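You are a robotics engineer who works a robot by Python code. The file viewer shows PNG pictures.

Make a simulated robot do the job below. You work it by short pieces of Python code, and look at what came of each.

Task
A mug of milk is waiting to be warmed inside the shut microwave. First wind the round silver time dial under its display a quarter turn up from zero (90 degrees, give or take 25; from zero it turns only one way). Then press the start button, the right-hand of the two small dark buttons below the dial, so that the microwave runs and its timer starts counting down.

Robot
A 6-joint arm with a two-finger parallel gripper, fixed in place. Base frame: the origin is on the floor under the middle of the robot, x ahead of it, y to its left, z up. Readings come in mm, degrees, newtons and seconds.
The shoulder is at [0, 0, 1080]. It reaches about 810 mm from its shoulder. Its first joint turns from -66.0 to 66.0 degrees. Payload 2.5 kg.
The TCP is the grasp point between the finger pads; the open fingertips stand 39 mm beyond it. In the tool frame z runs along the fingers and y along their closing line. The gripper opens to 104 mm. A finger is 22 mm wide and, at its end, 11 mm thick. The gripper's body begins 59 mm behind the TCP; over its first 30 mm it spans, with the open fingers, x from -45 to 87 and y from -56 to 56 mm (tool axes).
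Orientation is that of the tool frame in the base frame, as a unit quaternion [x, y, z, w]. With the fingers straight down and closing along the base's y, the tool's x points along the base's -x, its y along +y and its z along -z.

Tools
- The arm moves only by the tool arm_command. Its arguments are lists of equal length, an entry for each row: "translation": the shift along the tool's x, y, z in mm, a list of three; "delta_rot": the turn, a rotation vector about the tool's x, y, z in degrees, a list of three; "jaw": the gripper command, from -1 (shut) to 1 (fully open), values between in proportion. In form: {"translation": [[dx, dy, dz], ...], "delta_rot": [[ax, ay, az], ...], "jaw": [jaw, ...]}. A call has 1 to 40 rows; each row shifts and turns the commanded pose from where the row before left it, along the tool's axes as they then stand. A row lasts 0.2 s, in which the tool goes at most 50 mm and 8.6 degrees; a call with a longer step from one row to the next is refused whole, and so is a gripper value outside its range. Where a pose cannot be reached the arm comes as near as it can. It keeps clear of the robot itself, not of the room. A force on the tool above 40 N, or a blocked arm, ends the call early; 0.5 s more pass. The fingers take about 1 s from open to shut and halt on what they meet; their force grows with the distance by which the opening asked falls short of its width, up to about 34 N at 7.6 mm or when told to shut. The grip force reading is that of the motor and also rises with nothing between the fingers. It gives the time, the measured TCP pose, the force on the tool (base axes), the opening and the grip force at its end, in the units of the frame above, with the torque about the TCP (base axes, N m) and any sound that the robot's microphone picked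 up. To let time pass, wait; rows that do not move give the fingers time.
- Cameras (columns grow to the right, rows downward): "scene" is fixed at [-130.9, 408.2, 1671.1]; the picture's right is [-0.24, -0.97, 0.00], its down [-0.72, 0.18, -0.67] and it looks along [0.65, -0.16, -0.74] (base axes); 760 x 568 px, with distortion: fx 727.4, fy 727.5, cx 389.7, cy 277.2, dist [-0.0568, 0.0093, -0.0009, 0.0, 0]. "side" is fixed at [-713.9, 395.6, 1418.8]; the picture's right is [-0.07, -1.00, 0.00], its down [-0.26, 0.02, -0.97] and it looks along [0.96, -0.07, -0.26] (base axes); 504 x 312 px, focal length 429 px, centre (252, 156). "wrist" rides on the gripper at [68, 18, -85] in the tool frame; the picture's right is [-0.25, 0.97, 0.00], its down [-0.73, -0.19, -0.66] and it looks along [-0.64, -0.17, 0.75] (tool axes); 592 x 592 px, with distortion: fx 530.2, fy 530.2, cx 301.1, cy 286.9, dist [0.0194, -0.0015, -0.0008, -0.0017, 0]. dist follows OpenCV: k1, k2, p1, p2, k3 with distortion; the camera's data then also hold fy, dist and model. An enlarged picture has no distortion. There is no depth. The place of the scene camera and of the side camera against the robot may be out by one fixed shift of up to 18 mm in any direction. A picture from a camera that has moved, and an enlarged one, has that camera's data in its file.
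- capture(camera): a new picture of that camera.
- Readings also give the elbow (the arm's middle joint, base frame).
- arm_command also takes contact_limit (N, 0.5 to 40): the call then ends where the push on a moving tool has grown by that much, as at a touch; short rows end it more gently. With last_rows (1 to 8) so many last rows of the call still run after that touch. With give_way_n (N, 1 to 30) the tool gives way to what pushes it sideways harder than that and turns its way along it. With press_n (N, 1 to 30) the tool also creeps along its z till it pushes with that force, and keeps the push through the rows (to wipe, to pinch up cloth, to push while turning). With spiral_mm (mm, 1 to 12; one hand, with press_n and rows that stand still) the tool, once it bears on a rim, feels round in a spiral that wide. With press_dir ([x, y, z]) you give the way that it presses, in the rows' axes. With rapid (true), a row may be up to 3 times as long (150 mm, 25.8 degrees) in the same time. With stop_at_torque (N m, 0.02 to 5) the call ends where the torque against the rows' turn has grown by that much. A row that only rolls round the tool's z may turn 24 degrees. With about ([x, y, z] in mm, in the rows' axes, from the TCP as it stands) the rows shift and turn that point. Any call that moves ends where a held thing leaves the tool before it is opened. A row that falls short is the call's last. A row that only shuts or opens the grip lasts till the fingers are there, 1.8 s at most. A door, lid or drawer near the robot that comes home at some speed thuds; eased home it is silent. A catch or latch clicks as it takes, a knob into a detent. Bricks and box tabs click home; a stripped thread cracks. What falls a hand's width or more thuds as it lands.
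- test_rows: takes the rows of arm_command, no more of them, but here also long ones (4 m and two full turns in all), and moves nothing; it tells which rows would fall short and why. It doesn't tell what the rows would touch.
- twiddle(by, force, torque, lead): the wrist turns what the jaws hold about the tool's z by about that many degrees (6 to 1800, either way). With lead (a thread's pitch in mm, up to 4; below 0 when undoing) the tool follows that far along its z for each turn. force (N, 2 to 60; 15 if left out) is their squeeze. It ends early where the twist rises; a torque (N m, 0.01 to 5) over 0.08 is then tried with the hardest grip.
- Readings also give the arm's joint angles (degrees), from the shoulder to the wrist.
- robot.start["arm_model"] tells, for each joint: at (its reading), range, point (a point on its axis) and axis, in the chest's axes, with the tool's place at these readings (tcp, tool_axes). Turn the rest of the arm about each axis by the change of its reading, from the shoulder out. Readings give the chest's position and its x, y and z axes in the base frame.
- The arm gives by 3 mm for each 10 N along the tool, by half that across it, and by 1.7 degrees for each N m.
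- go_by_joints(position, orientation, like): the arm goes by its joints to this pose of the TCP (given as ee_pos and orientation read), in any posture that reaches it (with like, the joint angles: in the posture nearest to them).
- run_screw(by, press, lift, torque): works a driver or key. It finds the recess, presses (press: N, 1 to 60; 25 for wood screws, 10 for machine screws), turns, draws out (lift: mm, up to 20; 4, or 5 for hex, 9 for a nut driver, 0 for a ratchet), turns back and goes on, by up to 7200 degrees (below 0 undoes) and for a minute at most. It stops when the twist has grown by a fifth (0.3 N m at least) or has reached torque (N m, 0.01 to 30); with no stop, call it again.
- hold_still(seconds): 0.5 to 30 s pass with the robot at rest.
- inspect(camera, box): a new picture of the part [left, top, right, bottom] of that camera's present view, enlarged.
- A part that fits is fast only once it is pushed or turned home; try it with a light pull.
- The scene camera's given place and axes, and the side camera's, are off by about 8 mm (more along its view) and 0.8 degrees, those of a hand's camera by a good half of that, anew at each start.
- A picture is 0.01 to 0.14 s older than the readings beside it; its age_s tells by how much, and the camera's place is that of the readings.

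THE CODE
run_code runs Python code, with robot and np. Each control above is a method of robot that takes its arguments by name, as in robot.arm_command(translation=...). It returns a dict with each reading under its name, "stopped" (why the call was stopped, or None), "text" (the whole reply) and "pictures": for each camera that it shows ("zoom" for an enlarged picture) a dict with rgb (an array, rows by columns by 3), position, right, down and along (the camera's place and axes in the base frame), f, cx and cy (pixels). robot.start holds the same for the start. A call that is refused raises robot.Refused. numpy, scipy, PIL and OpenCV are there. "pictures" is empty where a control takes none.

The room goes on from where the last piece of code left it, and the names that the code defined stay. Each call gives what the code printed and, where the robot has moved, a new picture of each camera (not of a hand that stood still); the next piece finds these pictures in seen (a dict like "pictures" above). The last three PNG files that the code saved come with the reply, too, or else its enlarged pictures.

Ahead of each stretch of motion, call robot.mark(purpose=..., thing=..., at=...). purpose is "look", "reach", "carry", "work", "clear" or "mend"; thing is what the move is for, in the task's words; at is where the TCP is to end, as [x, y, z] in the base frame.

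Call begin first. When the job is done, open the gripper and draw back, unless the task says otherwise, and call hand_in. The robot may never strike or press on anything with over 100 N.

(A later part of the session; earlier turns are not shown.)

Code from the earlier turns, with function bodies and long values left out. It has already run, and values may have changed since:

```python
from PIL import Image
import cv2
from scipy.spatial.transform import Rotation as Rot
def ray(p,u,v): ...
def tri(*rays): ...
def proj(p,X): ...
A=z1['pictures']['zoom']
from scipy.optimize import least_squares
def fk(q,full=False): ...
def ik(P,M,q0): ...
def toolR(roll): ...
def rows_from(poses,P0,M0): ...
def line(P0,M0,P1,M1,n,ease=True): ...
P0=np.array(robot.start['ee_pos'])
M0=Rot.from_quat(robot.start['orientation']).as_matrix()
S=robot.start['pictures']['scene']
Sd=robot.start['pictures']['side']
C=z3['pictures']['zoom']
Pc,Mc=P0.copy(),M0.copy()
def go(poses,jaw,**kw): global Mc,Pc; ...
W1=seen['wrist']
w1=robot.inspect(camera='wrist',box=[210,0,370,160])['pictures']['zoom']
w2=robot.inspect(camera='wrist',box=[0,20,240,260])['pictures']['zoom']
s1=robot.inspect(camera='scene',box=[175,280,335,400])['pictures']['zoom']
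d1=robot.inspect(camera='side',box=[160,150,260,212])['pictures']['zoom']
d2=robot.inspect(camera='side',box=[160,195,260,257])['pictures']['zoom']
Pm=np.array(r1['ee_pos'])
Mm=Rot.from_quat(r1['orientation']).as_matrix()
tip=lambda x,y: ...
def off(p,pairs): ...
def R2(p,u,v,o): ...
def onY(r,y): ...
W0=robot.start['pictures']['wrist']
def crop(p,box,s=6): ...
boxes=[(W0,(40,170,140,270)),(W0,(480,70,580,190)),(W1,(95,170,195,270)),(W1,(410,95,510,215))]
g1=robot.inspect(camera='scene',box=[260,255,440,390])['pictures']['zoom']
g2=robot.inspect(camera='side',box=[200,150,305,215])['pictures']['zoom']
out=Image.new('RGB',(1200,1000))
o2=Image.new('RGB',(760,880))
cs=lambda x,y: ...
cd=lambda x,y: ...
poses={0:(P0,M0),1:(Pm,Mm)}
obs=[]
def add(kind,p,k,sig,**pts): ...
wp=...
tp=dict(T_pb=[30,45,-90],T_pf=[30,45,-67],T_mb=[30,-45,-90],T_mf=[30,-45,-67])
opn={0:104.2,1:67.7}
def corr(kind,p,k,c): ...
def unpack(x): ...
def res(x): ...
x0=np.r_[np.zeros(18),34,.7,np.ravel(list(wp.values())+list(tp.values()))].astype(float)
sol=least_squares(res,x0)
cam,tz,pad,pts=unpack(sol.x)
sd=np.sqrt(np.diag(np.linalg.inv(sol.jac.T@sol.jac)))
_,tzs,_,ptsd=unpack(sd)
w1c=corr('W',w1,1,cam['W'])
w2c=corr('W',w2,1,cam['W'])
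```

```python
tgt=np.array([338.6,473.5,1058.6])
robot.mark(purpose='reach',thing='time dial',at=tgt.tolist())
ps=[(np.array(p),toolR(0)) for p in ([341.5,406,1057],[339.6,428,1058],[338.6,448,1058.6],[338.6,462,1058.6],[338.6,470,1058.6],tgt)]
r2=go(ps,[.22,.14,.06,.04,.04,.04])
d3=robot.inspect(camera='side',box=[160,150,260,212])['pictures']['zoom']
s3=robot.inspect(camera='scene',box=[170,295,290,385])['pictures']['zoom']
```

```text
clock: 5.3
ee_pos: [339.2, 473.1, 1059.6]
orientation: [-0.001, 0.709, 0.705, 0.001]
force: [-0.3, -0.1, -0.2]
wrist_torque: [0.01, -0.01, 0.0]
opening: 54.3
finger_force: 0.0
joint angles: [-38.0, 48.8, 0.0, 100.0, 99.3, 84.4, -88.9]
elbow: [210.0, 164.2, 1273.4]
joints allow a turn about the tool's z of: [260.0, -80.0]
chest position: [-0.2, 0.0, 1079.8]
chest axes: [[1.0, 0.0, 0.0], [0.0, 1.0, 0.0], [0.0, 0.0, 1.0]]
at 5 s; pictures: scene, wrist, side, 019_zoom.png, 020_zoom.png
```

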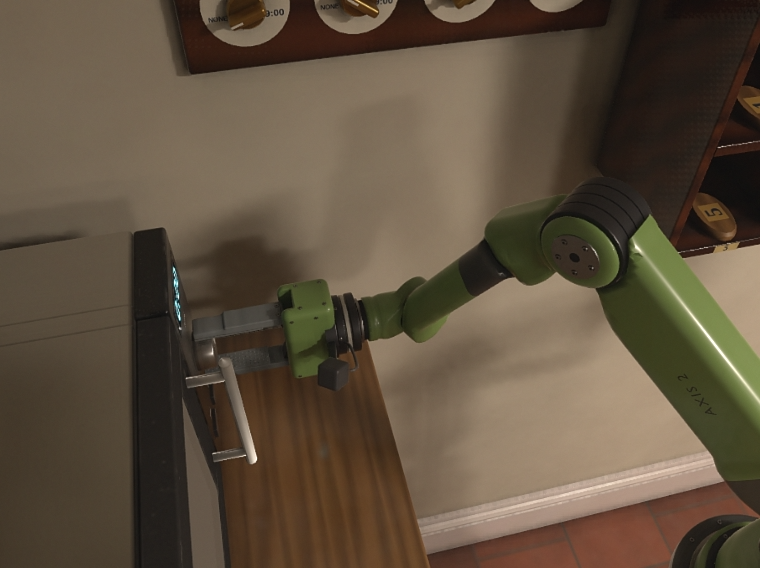

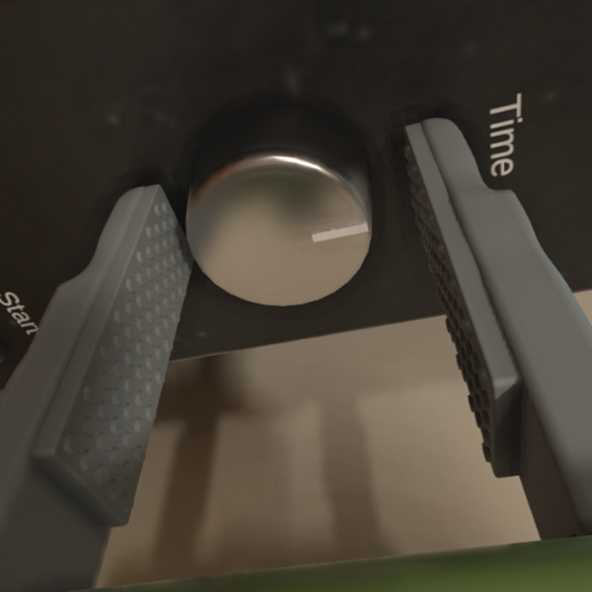

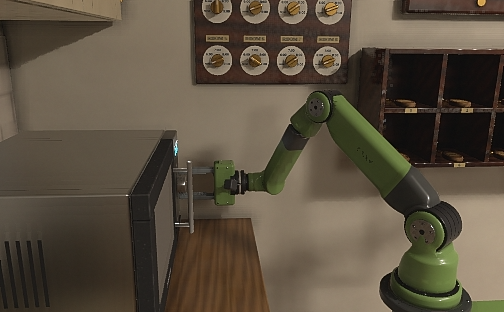

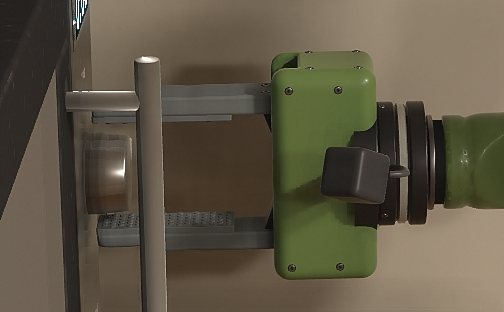

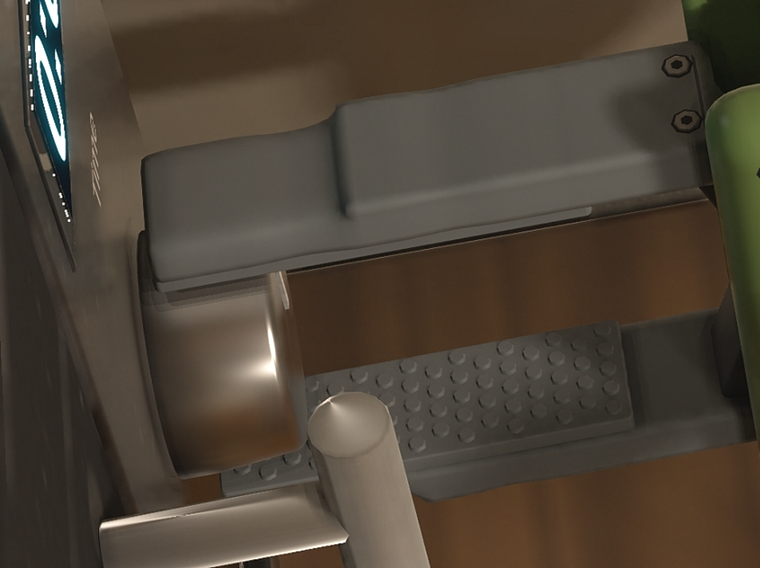

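```python
W2=seen['wrist'];W2c=corr('W',W2,2,cam['W'])
print('mark outer',tri(ray(w1c,510,229),ray(W2c,368,228)))
print('mark inner',tri(ray(w1c,379,262),ray(W2c,313,237.5)))
print(*[onY(ray(W2c,*uv),485) for uv in ((280,305),(372,232),(187,228),(278,160))])
P2=np.array(r2['ee_pos']);M2=Rot.from_quat(r2['orientation']).as_matrix()
for uv,y in (((159,185),-28.3),((405,126),28.3)):
    o,d=ray(W2c,*uv);o=M2.T@(o-P2);d=M2.T@d
    print('tip',o+d*(11-o[0])/d[0], o+d*(y-o[1])/d[1])
```

```text
mark outer (array([ 336.9,  478. , 1077.9]), [0.2, 0.2])
mark inner (array([ 337.4,  479.3, 1066.6]), [0.3, 0.3])
[ 358.93  485.   1053.69] [ 343.19  485.   1078.59] [ 332.55  485.   1040.62] [ 322.02  485.   1063.72]
tip [ 11.   -26.27  25.84] [  8.72 -28.3   30.51]
tip [11.   30.11 26.01] [20.65 28.3   6.2 ]
at 5 s; pictures: none, as the robot has not moved
```

```python
tgt=np.array([337.8,473.5,1057.2])
robot.mark(purpose='reach',thing='time dial',at=tgt.tolist())
r3=go([(tgt,toolR(0))]*3,[-.2,-.33,-.33])
```

```text
clock: 6.3
ee_pos: [337.3, 472.6, 1056.8]
orientation: [-0.001, 0.709, 0.705, 0.001]
force: [0.3, 0.4, 0.1]
mean force: [-0.25, 1.15, 0.06]
wrist_torque: [-0.07, 0.0, -0.05]
opening: 41.2
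finger_force: 26.7
joint angles: [-38.1, 49.0, 0.0, 100.1, 99.4, 84.3, -89.2]
elbow: [208.6, 164.4, 1274.9]
joints allow a turn about the tool's z of: [260.0, -80.0]
chest position: [-0.2, 0.0, 1079.8]
chest axes: [[1.0, 0.0, 0.0], [0.0, 1.0, 0.0], [0.0, 0.0, 1.0]]
at 6 s; pictures: scene, wrist, side
```

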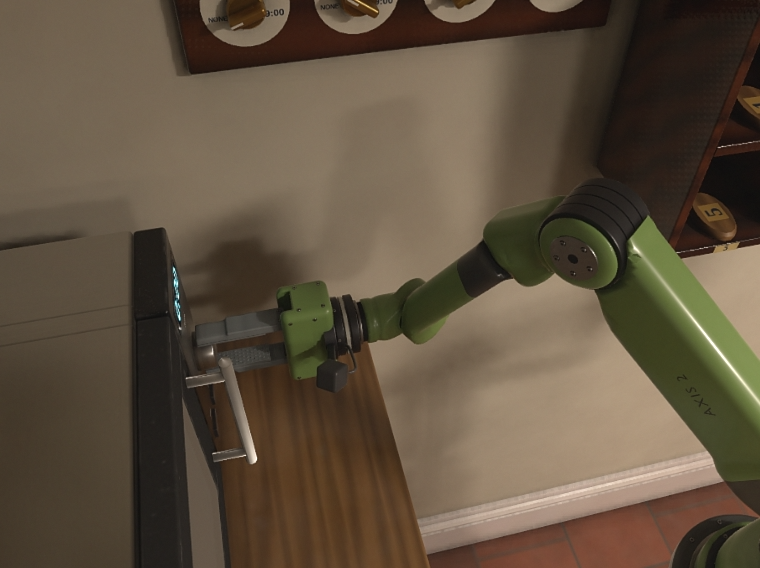

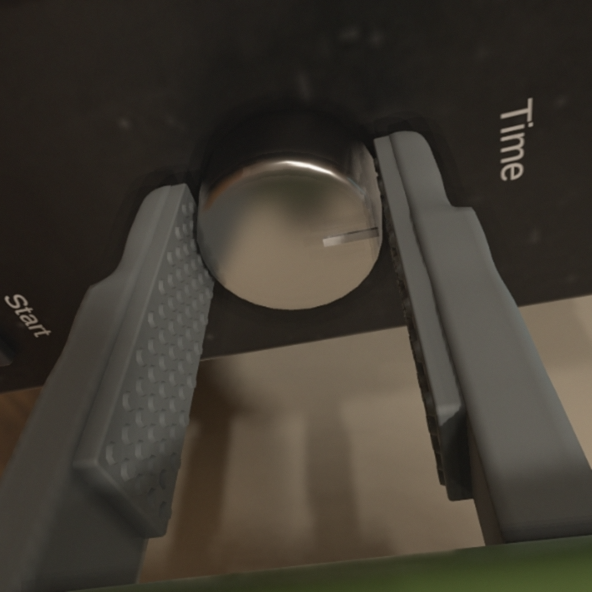

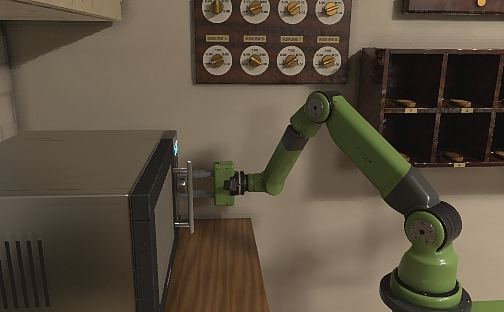

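```python
robot.mark(purpose='work',thing='time dial',at=tgt.tolist())
steps=[1.5,2,2.5,3,4,5,7,8,8,8,8,8,8,7,5,3,2]
print(sum(steps))
r4=go([(tgt,toolR(a)) for a in np.cumsum(steps)],-.33,stop_at_torque=0.35)
s4=robot.inspect(camera='scene',box=[140,245,260,385])['pictures']['zoom']
```

```text
90.0
clock: 9.9
ee_pos: [338.0, 473.2, 1058.8]
orientation: [0.498, 0.502, 0.5, -0.5]
force: [4.6, -0.1, 0.9]
wrist_torque: [0.01, 0.01, 0.29]
opening: 41.2
finger_force: 26.1
joint angles: [-38.0, 49.2, 0.0, 99.7, 98.9, 85.0, 0.7]
elbow: [211.7, 165.8, 1273.5]
joints allow a turn about the tool's z of: [170.0, -170.0]
chest position: [-0.1, 0.0, 1079.8]
chest axes: [[1.0, 0.0, -0.0001], [0.0, 1.0, 0.0], [0.0001, 0.0, 1.0]]
heard: click, click, click
at 10 s; pictures: scene, wrist, side, 025_zoom.png
```

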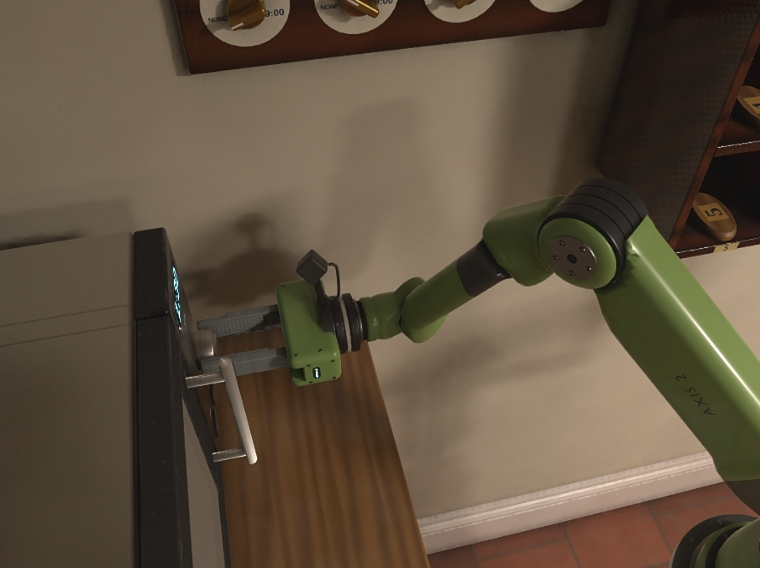

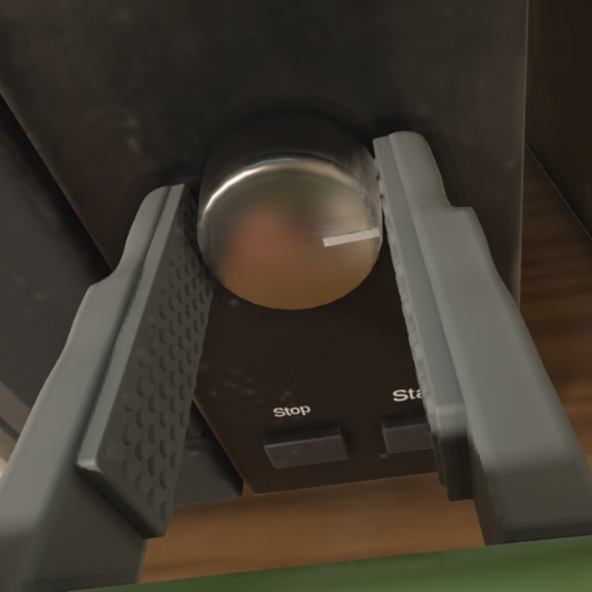

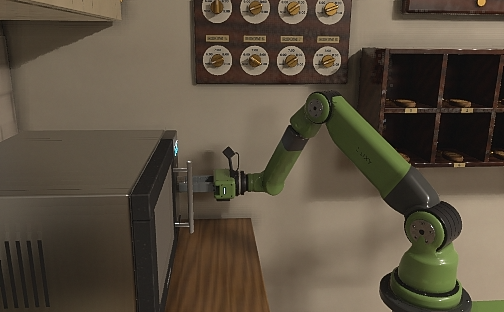

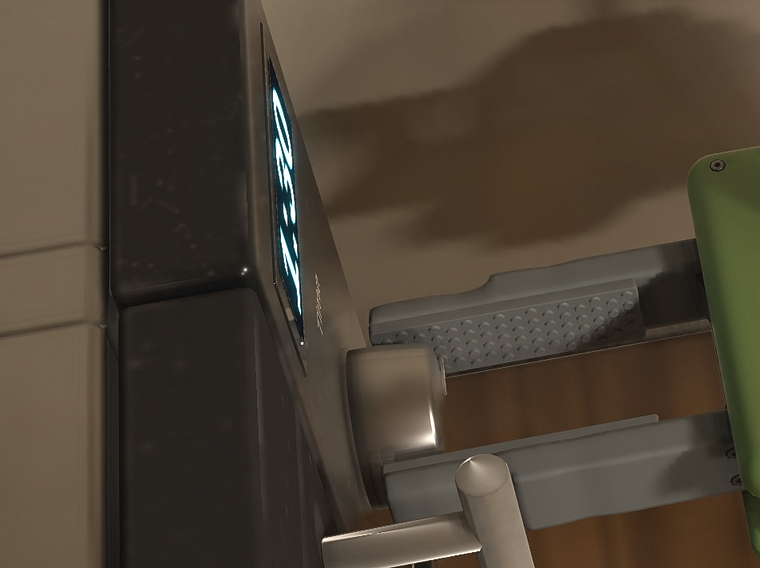

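```python
W3=seen['wrist'];W3c=corr('W',W3,3,cam['W'])
print('start near top',tri(ray(w2c,115,297),ray(W3c,384,428)),'near bottom',tri(ray(w2c,28,322),ray(W3c,388,453)))
print('stop far top',tri(ray(w2c,62,205),ray(W3c,342,434)))
def pitchR(th): return Rot.from_euler('x',-th,degrees=True).as_matrix()@toolR(90)
Mb=pitchR(20);print(Mb)
pre=np.array([360.7,464,946.])
path=[([337.8,473.5,1057.2],0,.06)]*3+[([337.8,466,1056.5],0,.06),([338,453,1053],1,.06),([340,443,1043],3.5,.06),([344,439,1025],7,-.3),([349.5,440,1002],11.5,-.7),([355,444,979],15.5,-1),([359,451,960],18.5,-1),([360.7,459,949],20,-1),(pre,20,-1)]
ps=[(np.array(p,float),pitchR(t)) for p,t,j in path];js=[j for p,t,j in path]
T,D=rows_from(ps,Pc,Mc);print(robot.test_rows(translation=T,delta_rot=D,jaw=js)['text'])
q,c=ik(pre,Mb,r4['joint angles']);print(q,fk(q,True)[2])
robot.mark(purpose='clear',thing='time dial',at=path[4][0])
r5=go(ps[:3],js[:3])
assert r5['stopped'] is None and r5['opening']>47
robot.mark(purpose='reach',thing='start button',at=pre.tolist())
r6=go(ps[3:],js[3:])
d6=robot.inspect(camera='side',box=[160,195,260,257])['pictures']['zoom']
s6=robot.inspect(camera='scene',box=[180,340,320,445])['pictures']['zoom']
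```

```text
start near top (array([348.2, 504.4, 957. ]), [1.8, 1.8]) near bottom (array([347.7, 503. , 942.4]), [1.4, 1.4])
stop far top (array([332.8, 504.2, 957.4]), [1.9, 1.9])
[[-0.    1.    0.  ]
 [ 0.34  0.    0.94]
 [ 0.94  0.   -0.34]]
every row is in reach
[-36.63  56.81   0.    93.32  95.29  64.26  11.84] [[   0.      0.    965.  ]
 [   0.      0.   1080.  ]
 [  66.46   49.46 1134.17]
 [ 233.64  173.71 1237.71]
 [ 287.24  213.53 1176.46]
 [ 360.69  268.16 1017.26]
 [ 360.63  328.32  995.42]]
clock: 11.2
ee_pos: [338.0, 473.2, 1058.9]
orientation: [0.499, 0.501, 0.499, -0.501]
force: [0.7, 0.1, 0.6]
mean force: [0.04, -0.21, 0.2]
wrist_torque: [-0.01, -0.01, 0.0]
opening: 54.9
finger_force: 0.1
joint angles: [-38.0, 49.2, 0.0, 99.6, 98.9, 85.0, 0.9]
elbow: [211.7, 165.8, 1273.5]
joints allow a turn about the tool's z of: [170.0, -170.0]
chest position: [-0.2, 0.0, 1079.8]
chest axes: [[1.0, 0.0, 0.0], [0.0, 1.0, 0.0], [0.0, 0.0, 1.0]]
clock: 13.5
ee_pos: [361.2, 463.7, 945.8]
orientation: [0.579, 0.58, 0.405, -0.405]
force: [-0.2, -0.2, -0.2]
wrist_torque: [0.02, 0.0, -0.01]
opening: 0.0
finger_force: 32.5
joint angles: [-36.7, 56.7, 0.0, 93.4, 95.3, 64.1, 11.9]
elbow: [232.4, 175.0, 1239.9]
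joints allow a turn about the tool's z of: [160.0, -180.0]
chest position: [-0.2, 0.0, 1079.8]
chest axes: [[1.0, 0.0, 0.0], [0.0, 1.0, 0.0], [0.0, 0.0, 1.0]]
at 14 s; pictures: scene, wrist, side, 030_zoom.png, 031_zoom.png
```

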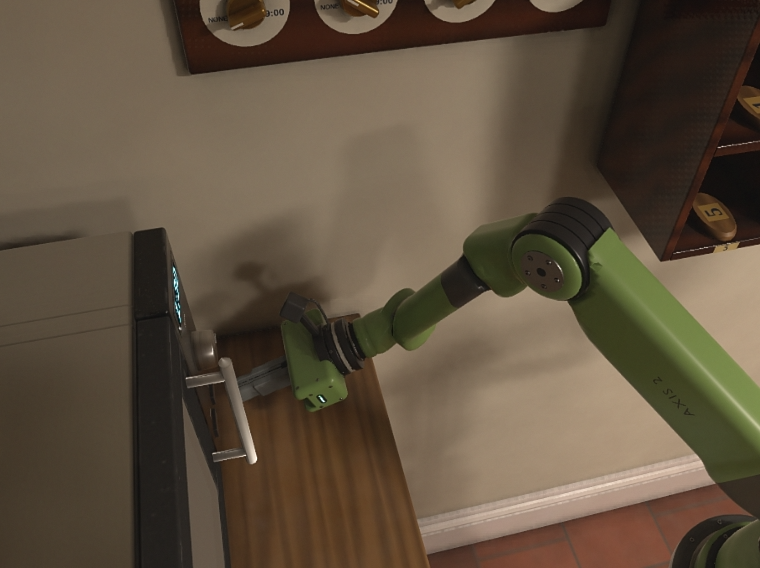

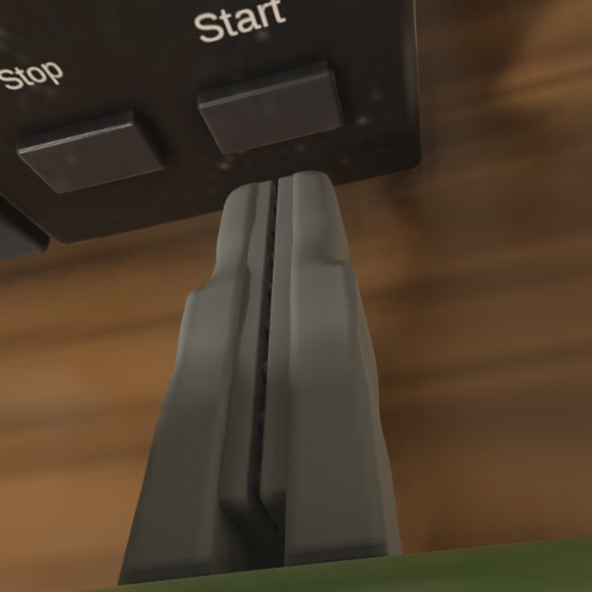

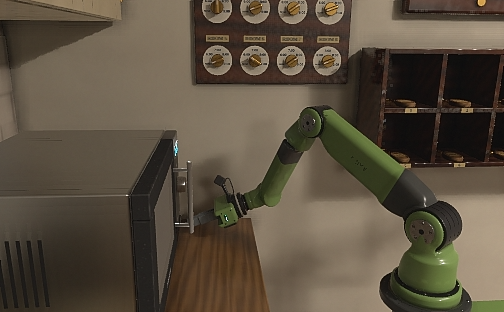

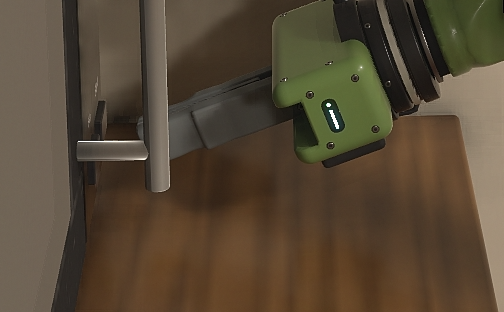

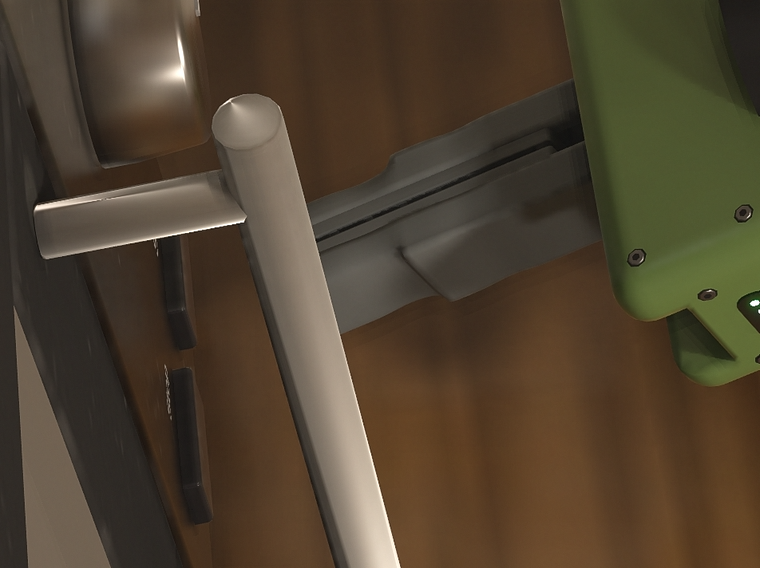

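```python
W4=seen['wrist'];W4c=corr('W',W4,4,cam['W'])
P4=np.array(r6['ee_pos']);M4=Rot.from_quat(r6['orientation']).as_matrix()
cs_=[tri(ray(w2c,*a),ray(W4c,*b)) for a,b in (((115,297),(199,108)),((28,322),(224,154)),((209,447),(331,69)),((128,470),(343,125)))]
print(cs_);bc=np.mean([c[0] for c in cs_],0);print('button',bc)
o,d=ray(W4c,276,179);o=M4.T@(o-P4);d=M4.T@d;t=o+d*(11-o[0])/d[0];print('tip tool',t,'base',P4+M4@t)
d6c=corr('D',d6,4,cam['D'])
print('tip tri',tri(ray(W4c,276,179),ray(d6c,137,122)))
print('side proj',proj(d6c,bc),proj(d6c,P4+M4@t))
```

```text
[(array([347. , 504.2, 956.8]), [1.4, 1.4]), (array([347.2, 503.9, 941.6]), [1.0, 1.0]), (array([376.8, 506.1, 956.3]), [1.3, 1.3]), (array([376.6, 504.2, 941.6]), [1.2, 1.2])]
button [361.9  504.6  949.07]
tip tool [11.    0.85 16.97] base [362.03 483.41 950.3 ]
tip tri (array([362.1, 485.5, 950. ]), [1.4, 1.4])
side proj [102.69 126.61] [142.83 123.18]
at 14 s; pictures: none, as the robot has not moved
```

```python
robot.mark(purpose='work',thing='start button',at=[360.7,486,946.5])
dy=np.cumsum([5,5,4,3,2,2,2,2,2,2])
ps=[(pre+[0,y,.5],Mb) for y in dy]
ps+=[(ps[-1][0]-[0,b,0],Mb) for b in (8,22)]
r7=go(ps,-1,contact_limit=8,last_rows=2)
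s7=robot.inspect(camera='scene',box=[140,245,260,385])['pictures']['zoom']
```

```text
clock: 16.5
ee_pos: [360.5, 460.7, 946.4]
orientation: [0.579, 0.581, 0.404, -0.405]
force: [0.2, 0.3, -0.6]
wrist_torque: [-0.01, 0.0, 0.03]
opening: 0.0
finger_force: 33.5
joint angles: [-36.4, 56.5, 0.0, 93.8, 95.1, 64.3, 11.7]
elbow: [233.5, 170.8, 1236.6]
joints allow a turn about the tool's z of: [160.0, -180.0]
a touch in row 8; it went on from row 11
chest position: [-0.2, 0.0, 1079.8]
chest axes: [[1.0, 0.0, 0.0], [0.0, 1.0, 0.0], [0.0, 0.0, 1.0]]
heard: click
at 17 s; pictures: scene, wrist, side, 034_zoom.png
```

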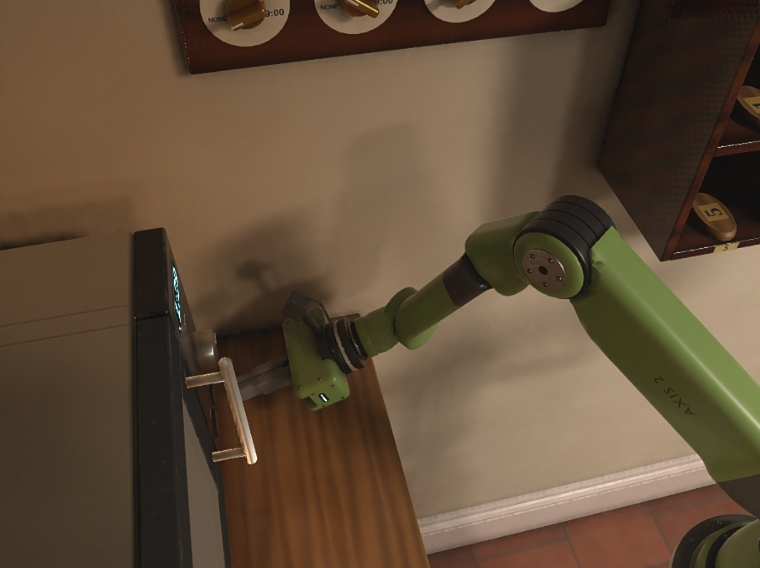

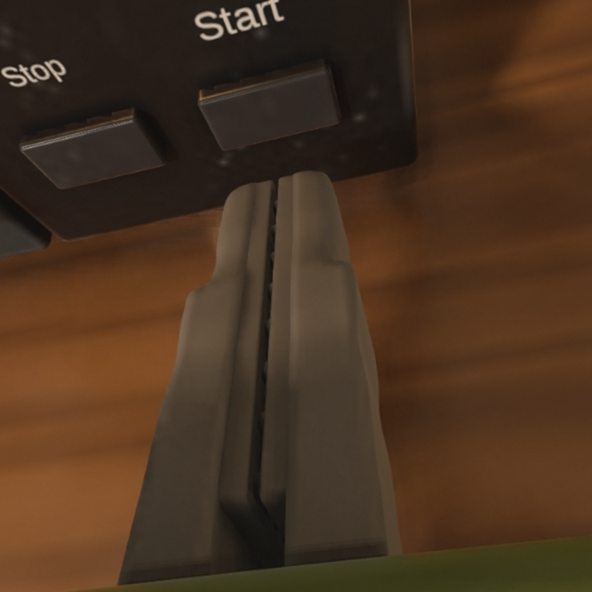

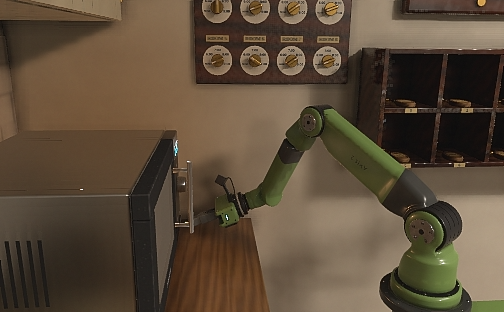

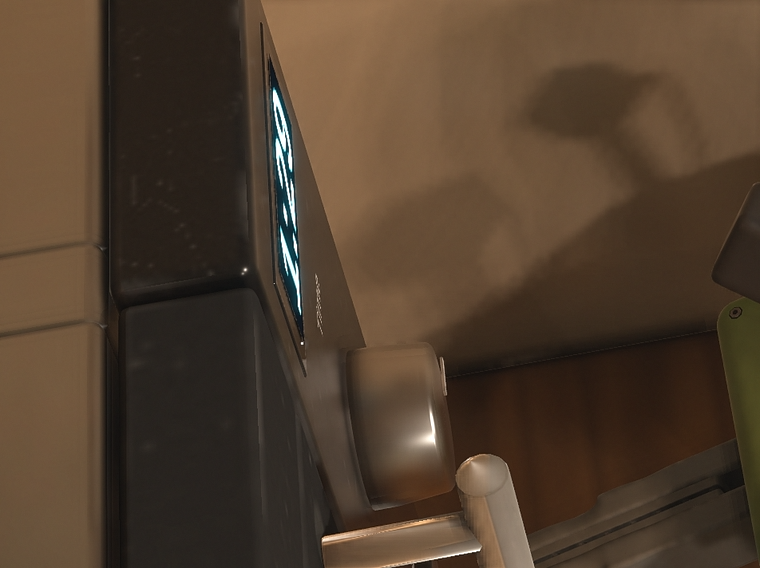

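```python
Pc=np.array(r7['ee_pos']);Mc=Mb.copy()
end=np.array([350,360,1010.])
robot.mark(purpose='clear',thing='start button',at=end.tolist())
r8=go(line(Pc,Mc,end,Mb,7),[-1,-.8,-.3,.2,.7,1,1])
s8=robot.inspect(camera='scene',box=[140,245,260,385])['pictures']['zoom']
def rect(p):
    q=corr('S',p,0,cam['S'])
    w=[[295,507,1180],[385,507,1180],[385,507,1115],[295,507,1115]]
    H=cv2.getPerspectiveTransform(np.float32([proj(q,X) for X in w]),np.float32([[0,0],[360,0],[360,260],[0,260]]))
    return cv2.warpPerspective(p['rgb'],H,(360,260),flags=cv2.INTER_CUBIC)
Image.fromarray(np.hstack([rect(p) for p in (s4,s7,s8)])).save('display.png')
Image.fromarray(s8['rgb']).save('final.png')
```

```text
clock: 18.8
ee_pos: [349.7, 361.6, 1010.6]
orientation: [0.581, 0.58, 0.406, -0.403]
force: [0.4, -0.2, 0.1]
wrist_torque: [0.01, 0.05, 0.03]
opening: 104.3
finger_force: 0.0
joint angles: [-25.3, 41.2, 0.0, 111.5, 83.7, 71.2, 8.5]
elbow: [214.3, 101.1, 1309.9]
joints allow a turn about the tool's z of: [160.0, -180.0]
chest position: [-0.2, 0.0, 1079.8]
chest axes: [[1.0, 0.0, 0.0], [0.0, 1.0, 0.0], [0.0, 0.0, 1.0]]
at 19 s; pictures: scene, wrist, side, display.png, final.png
```

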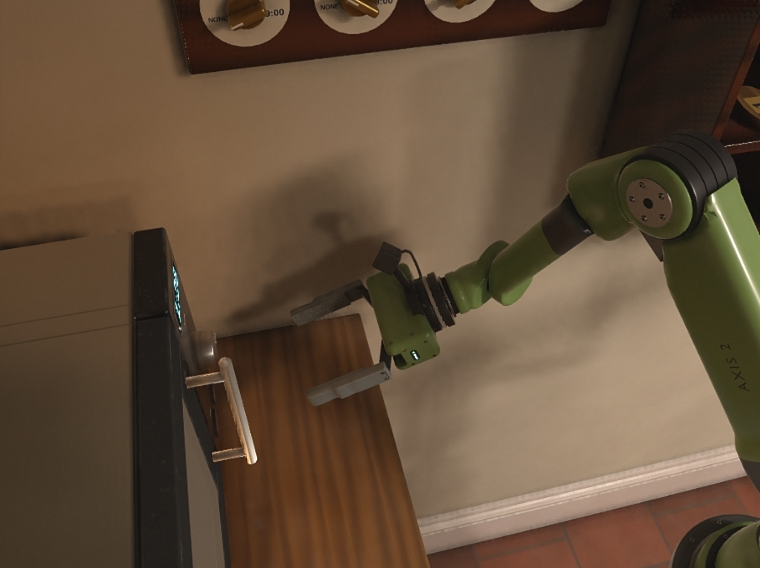

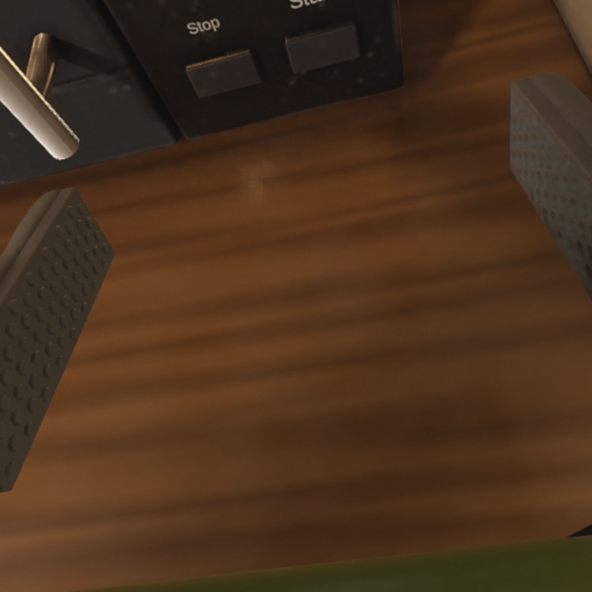

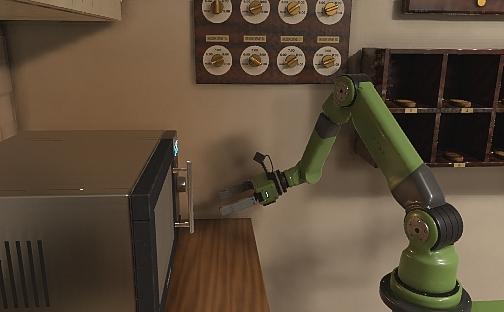

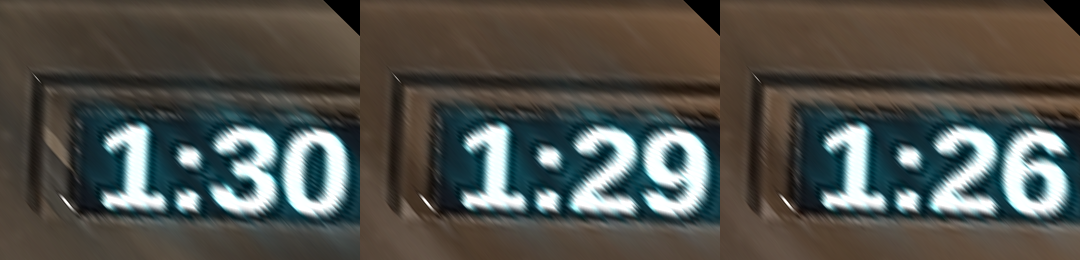

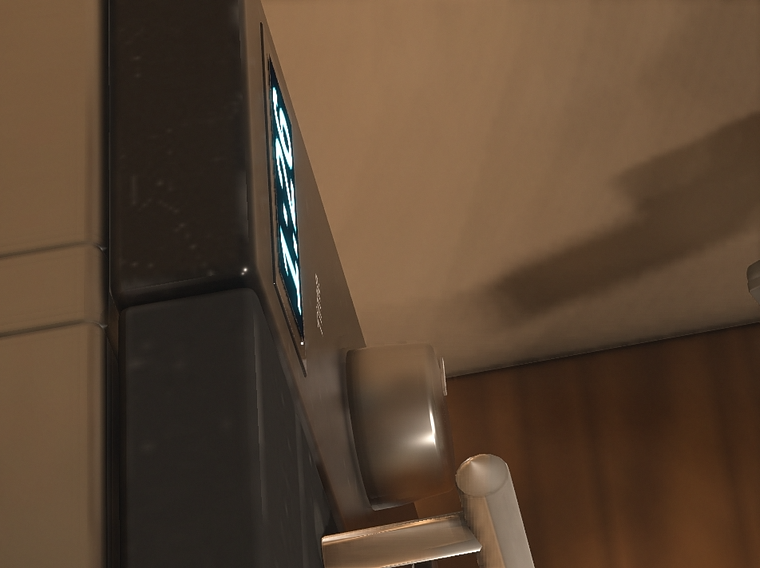

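Request:
hand_in()

```text
Handed in.
```

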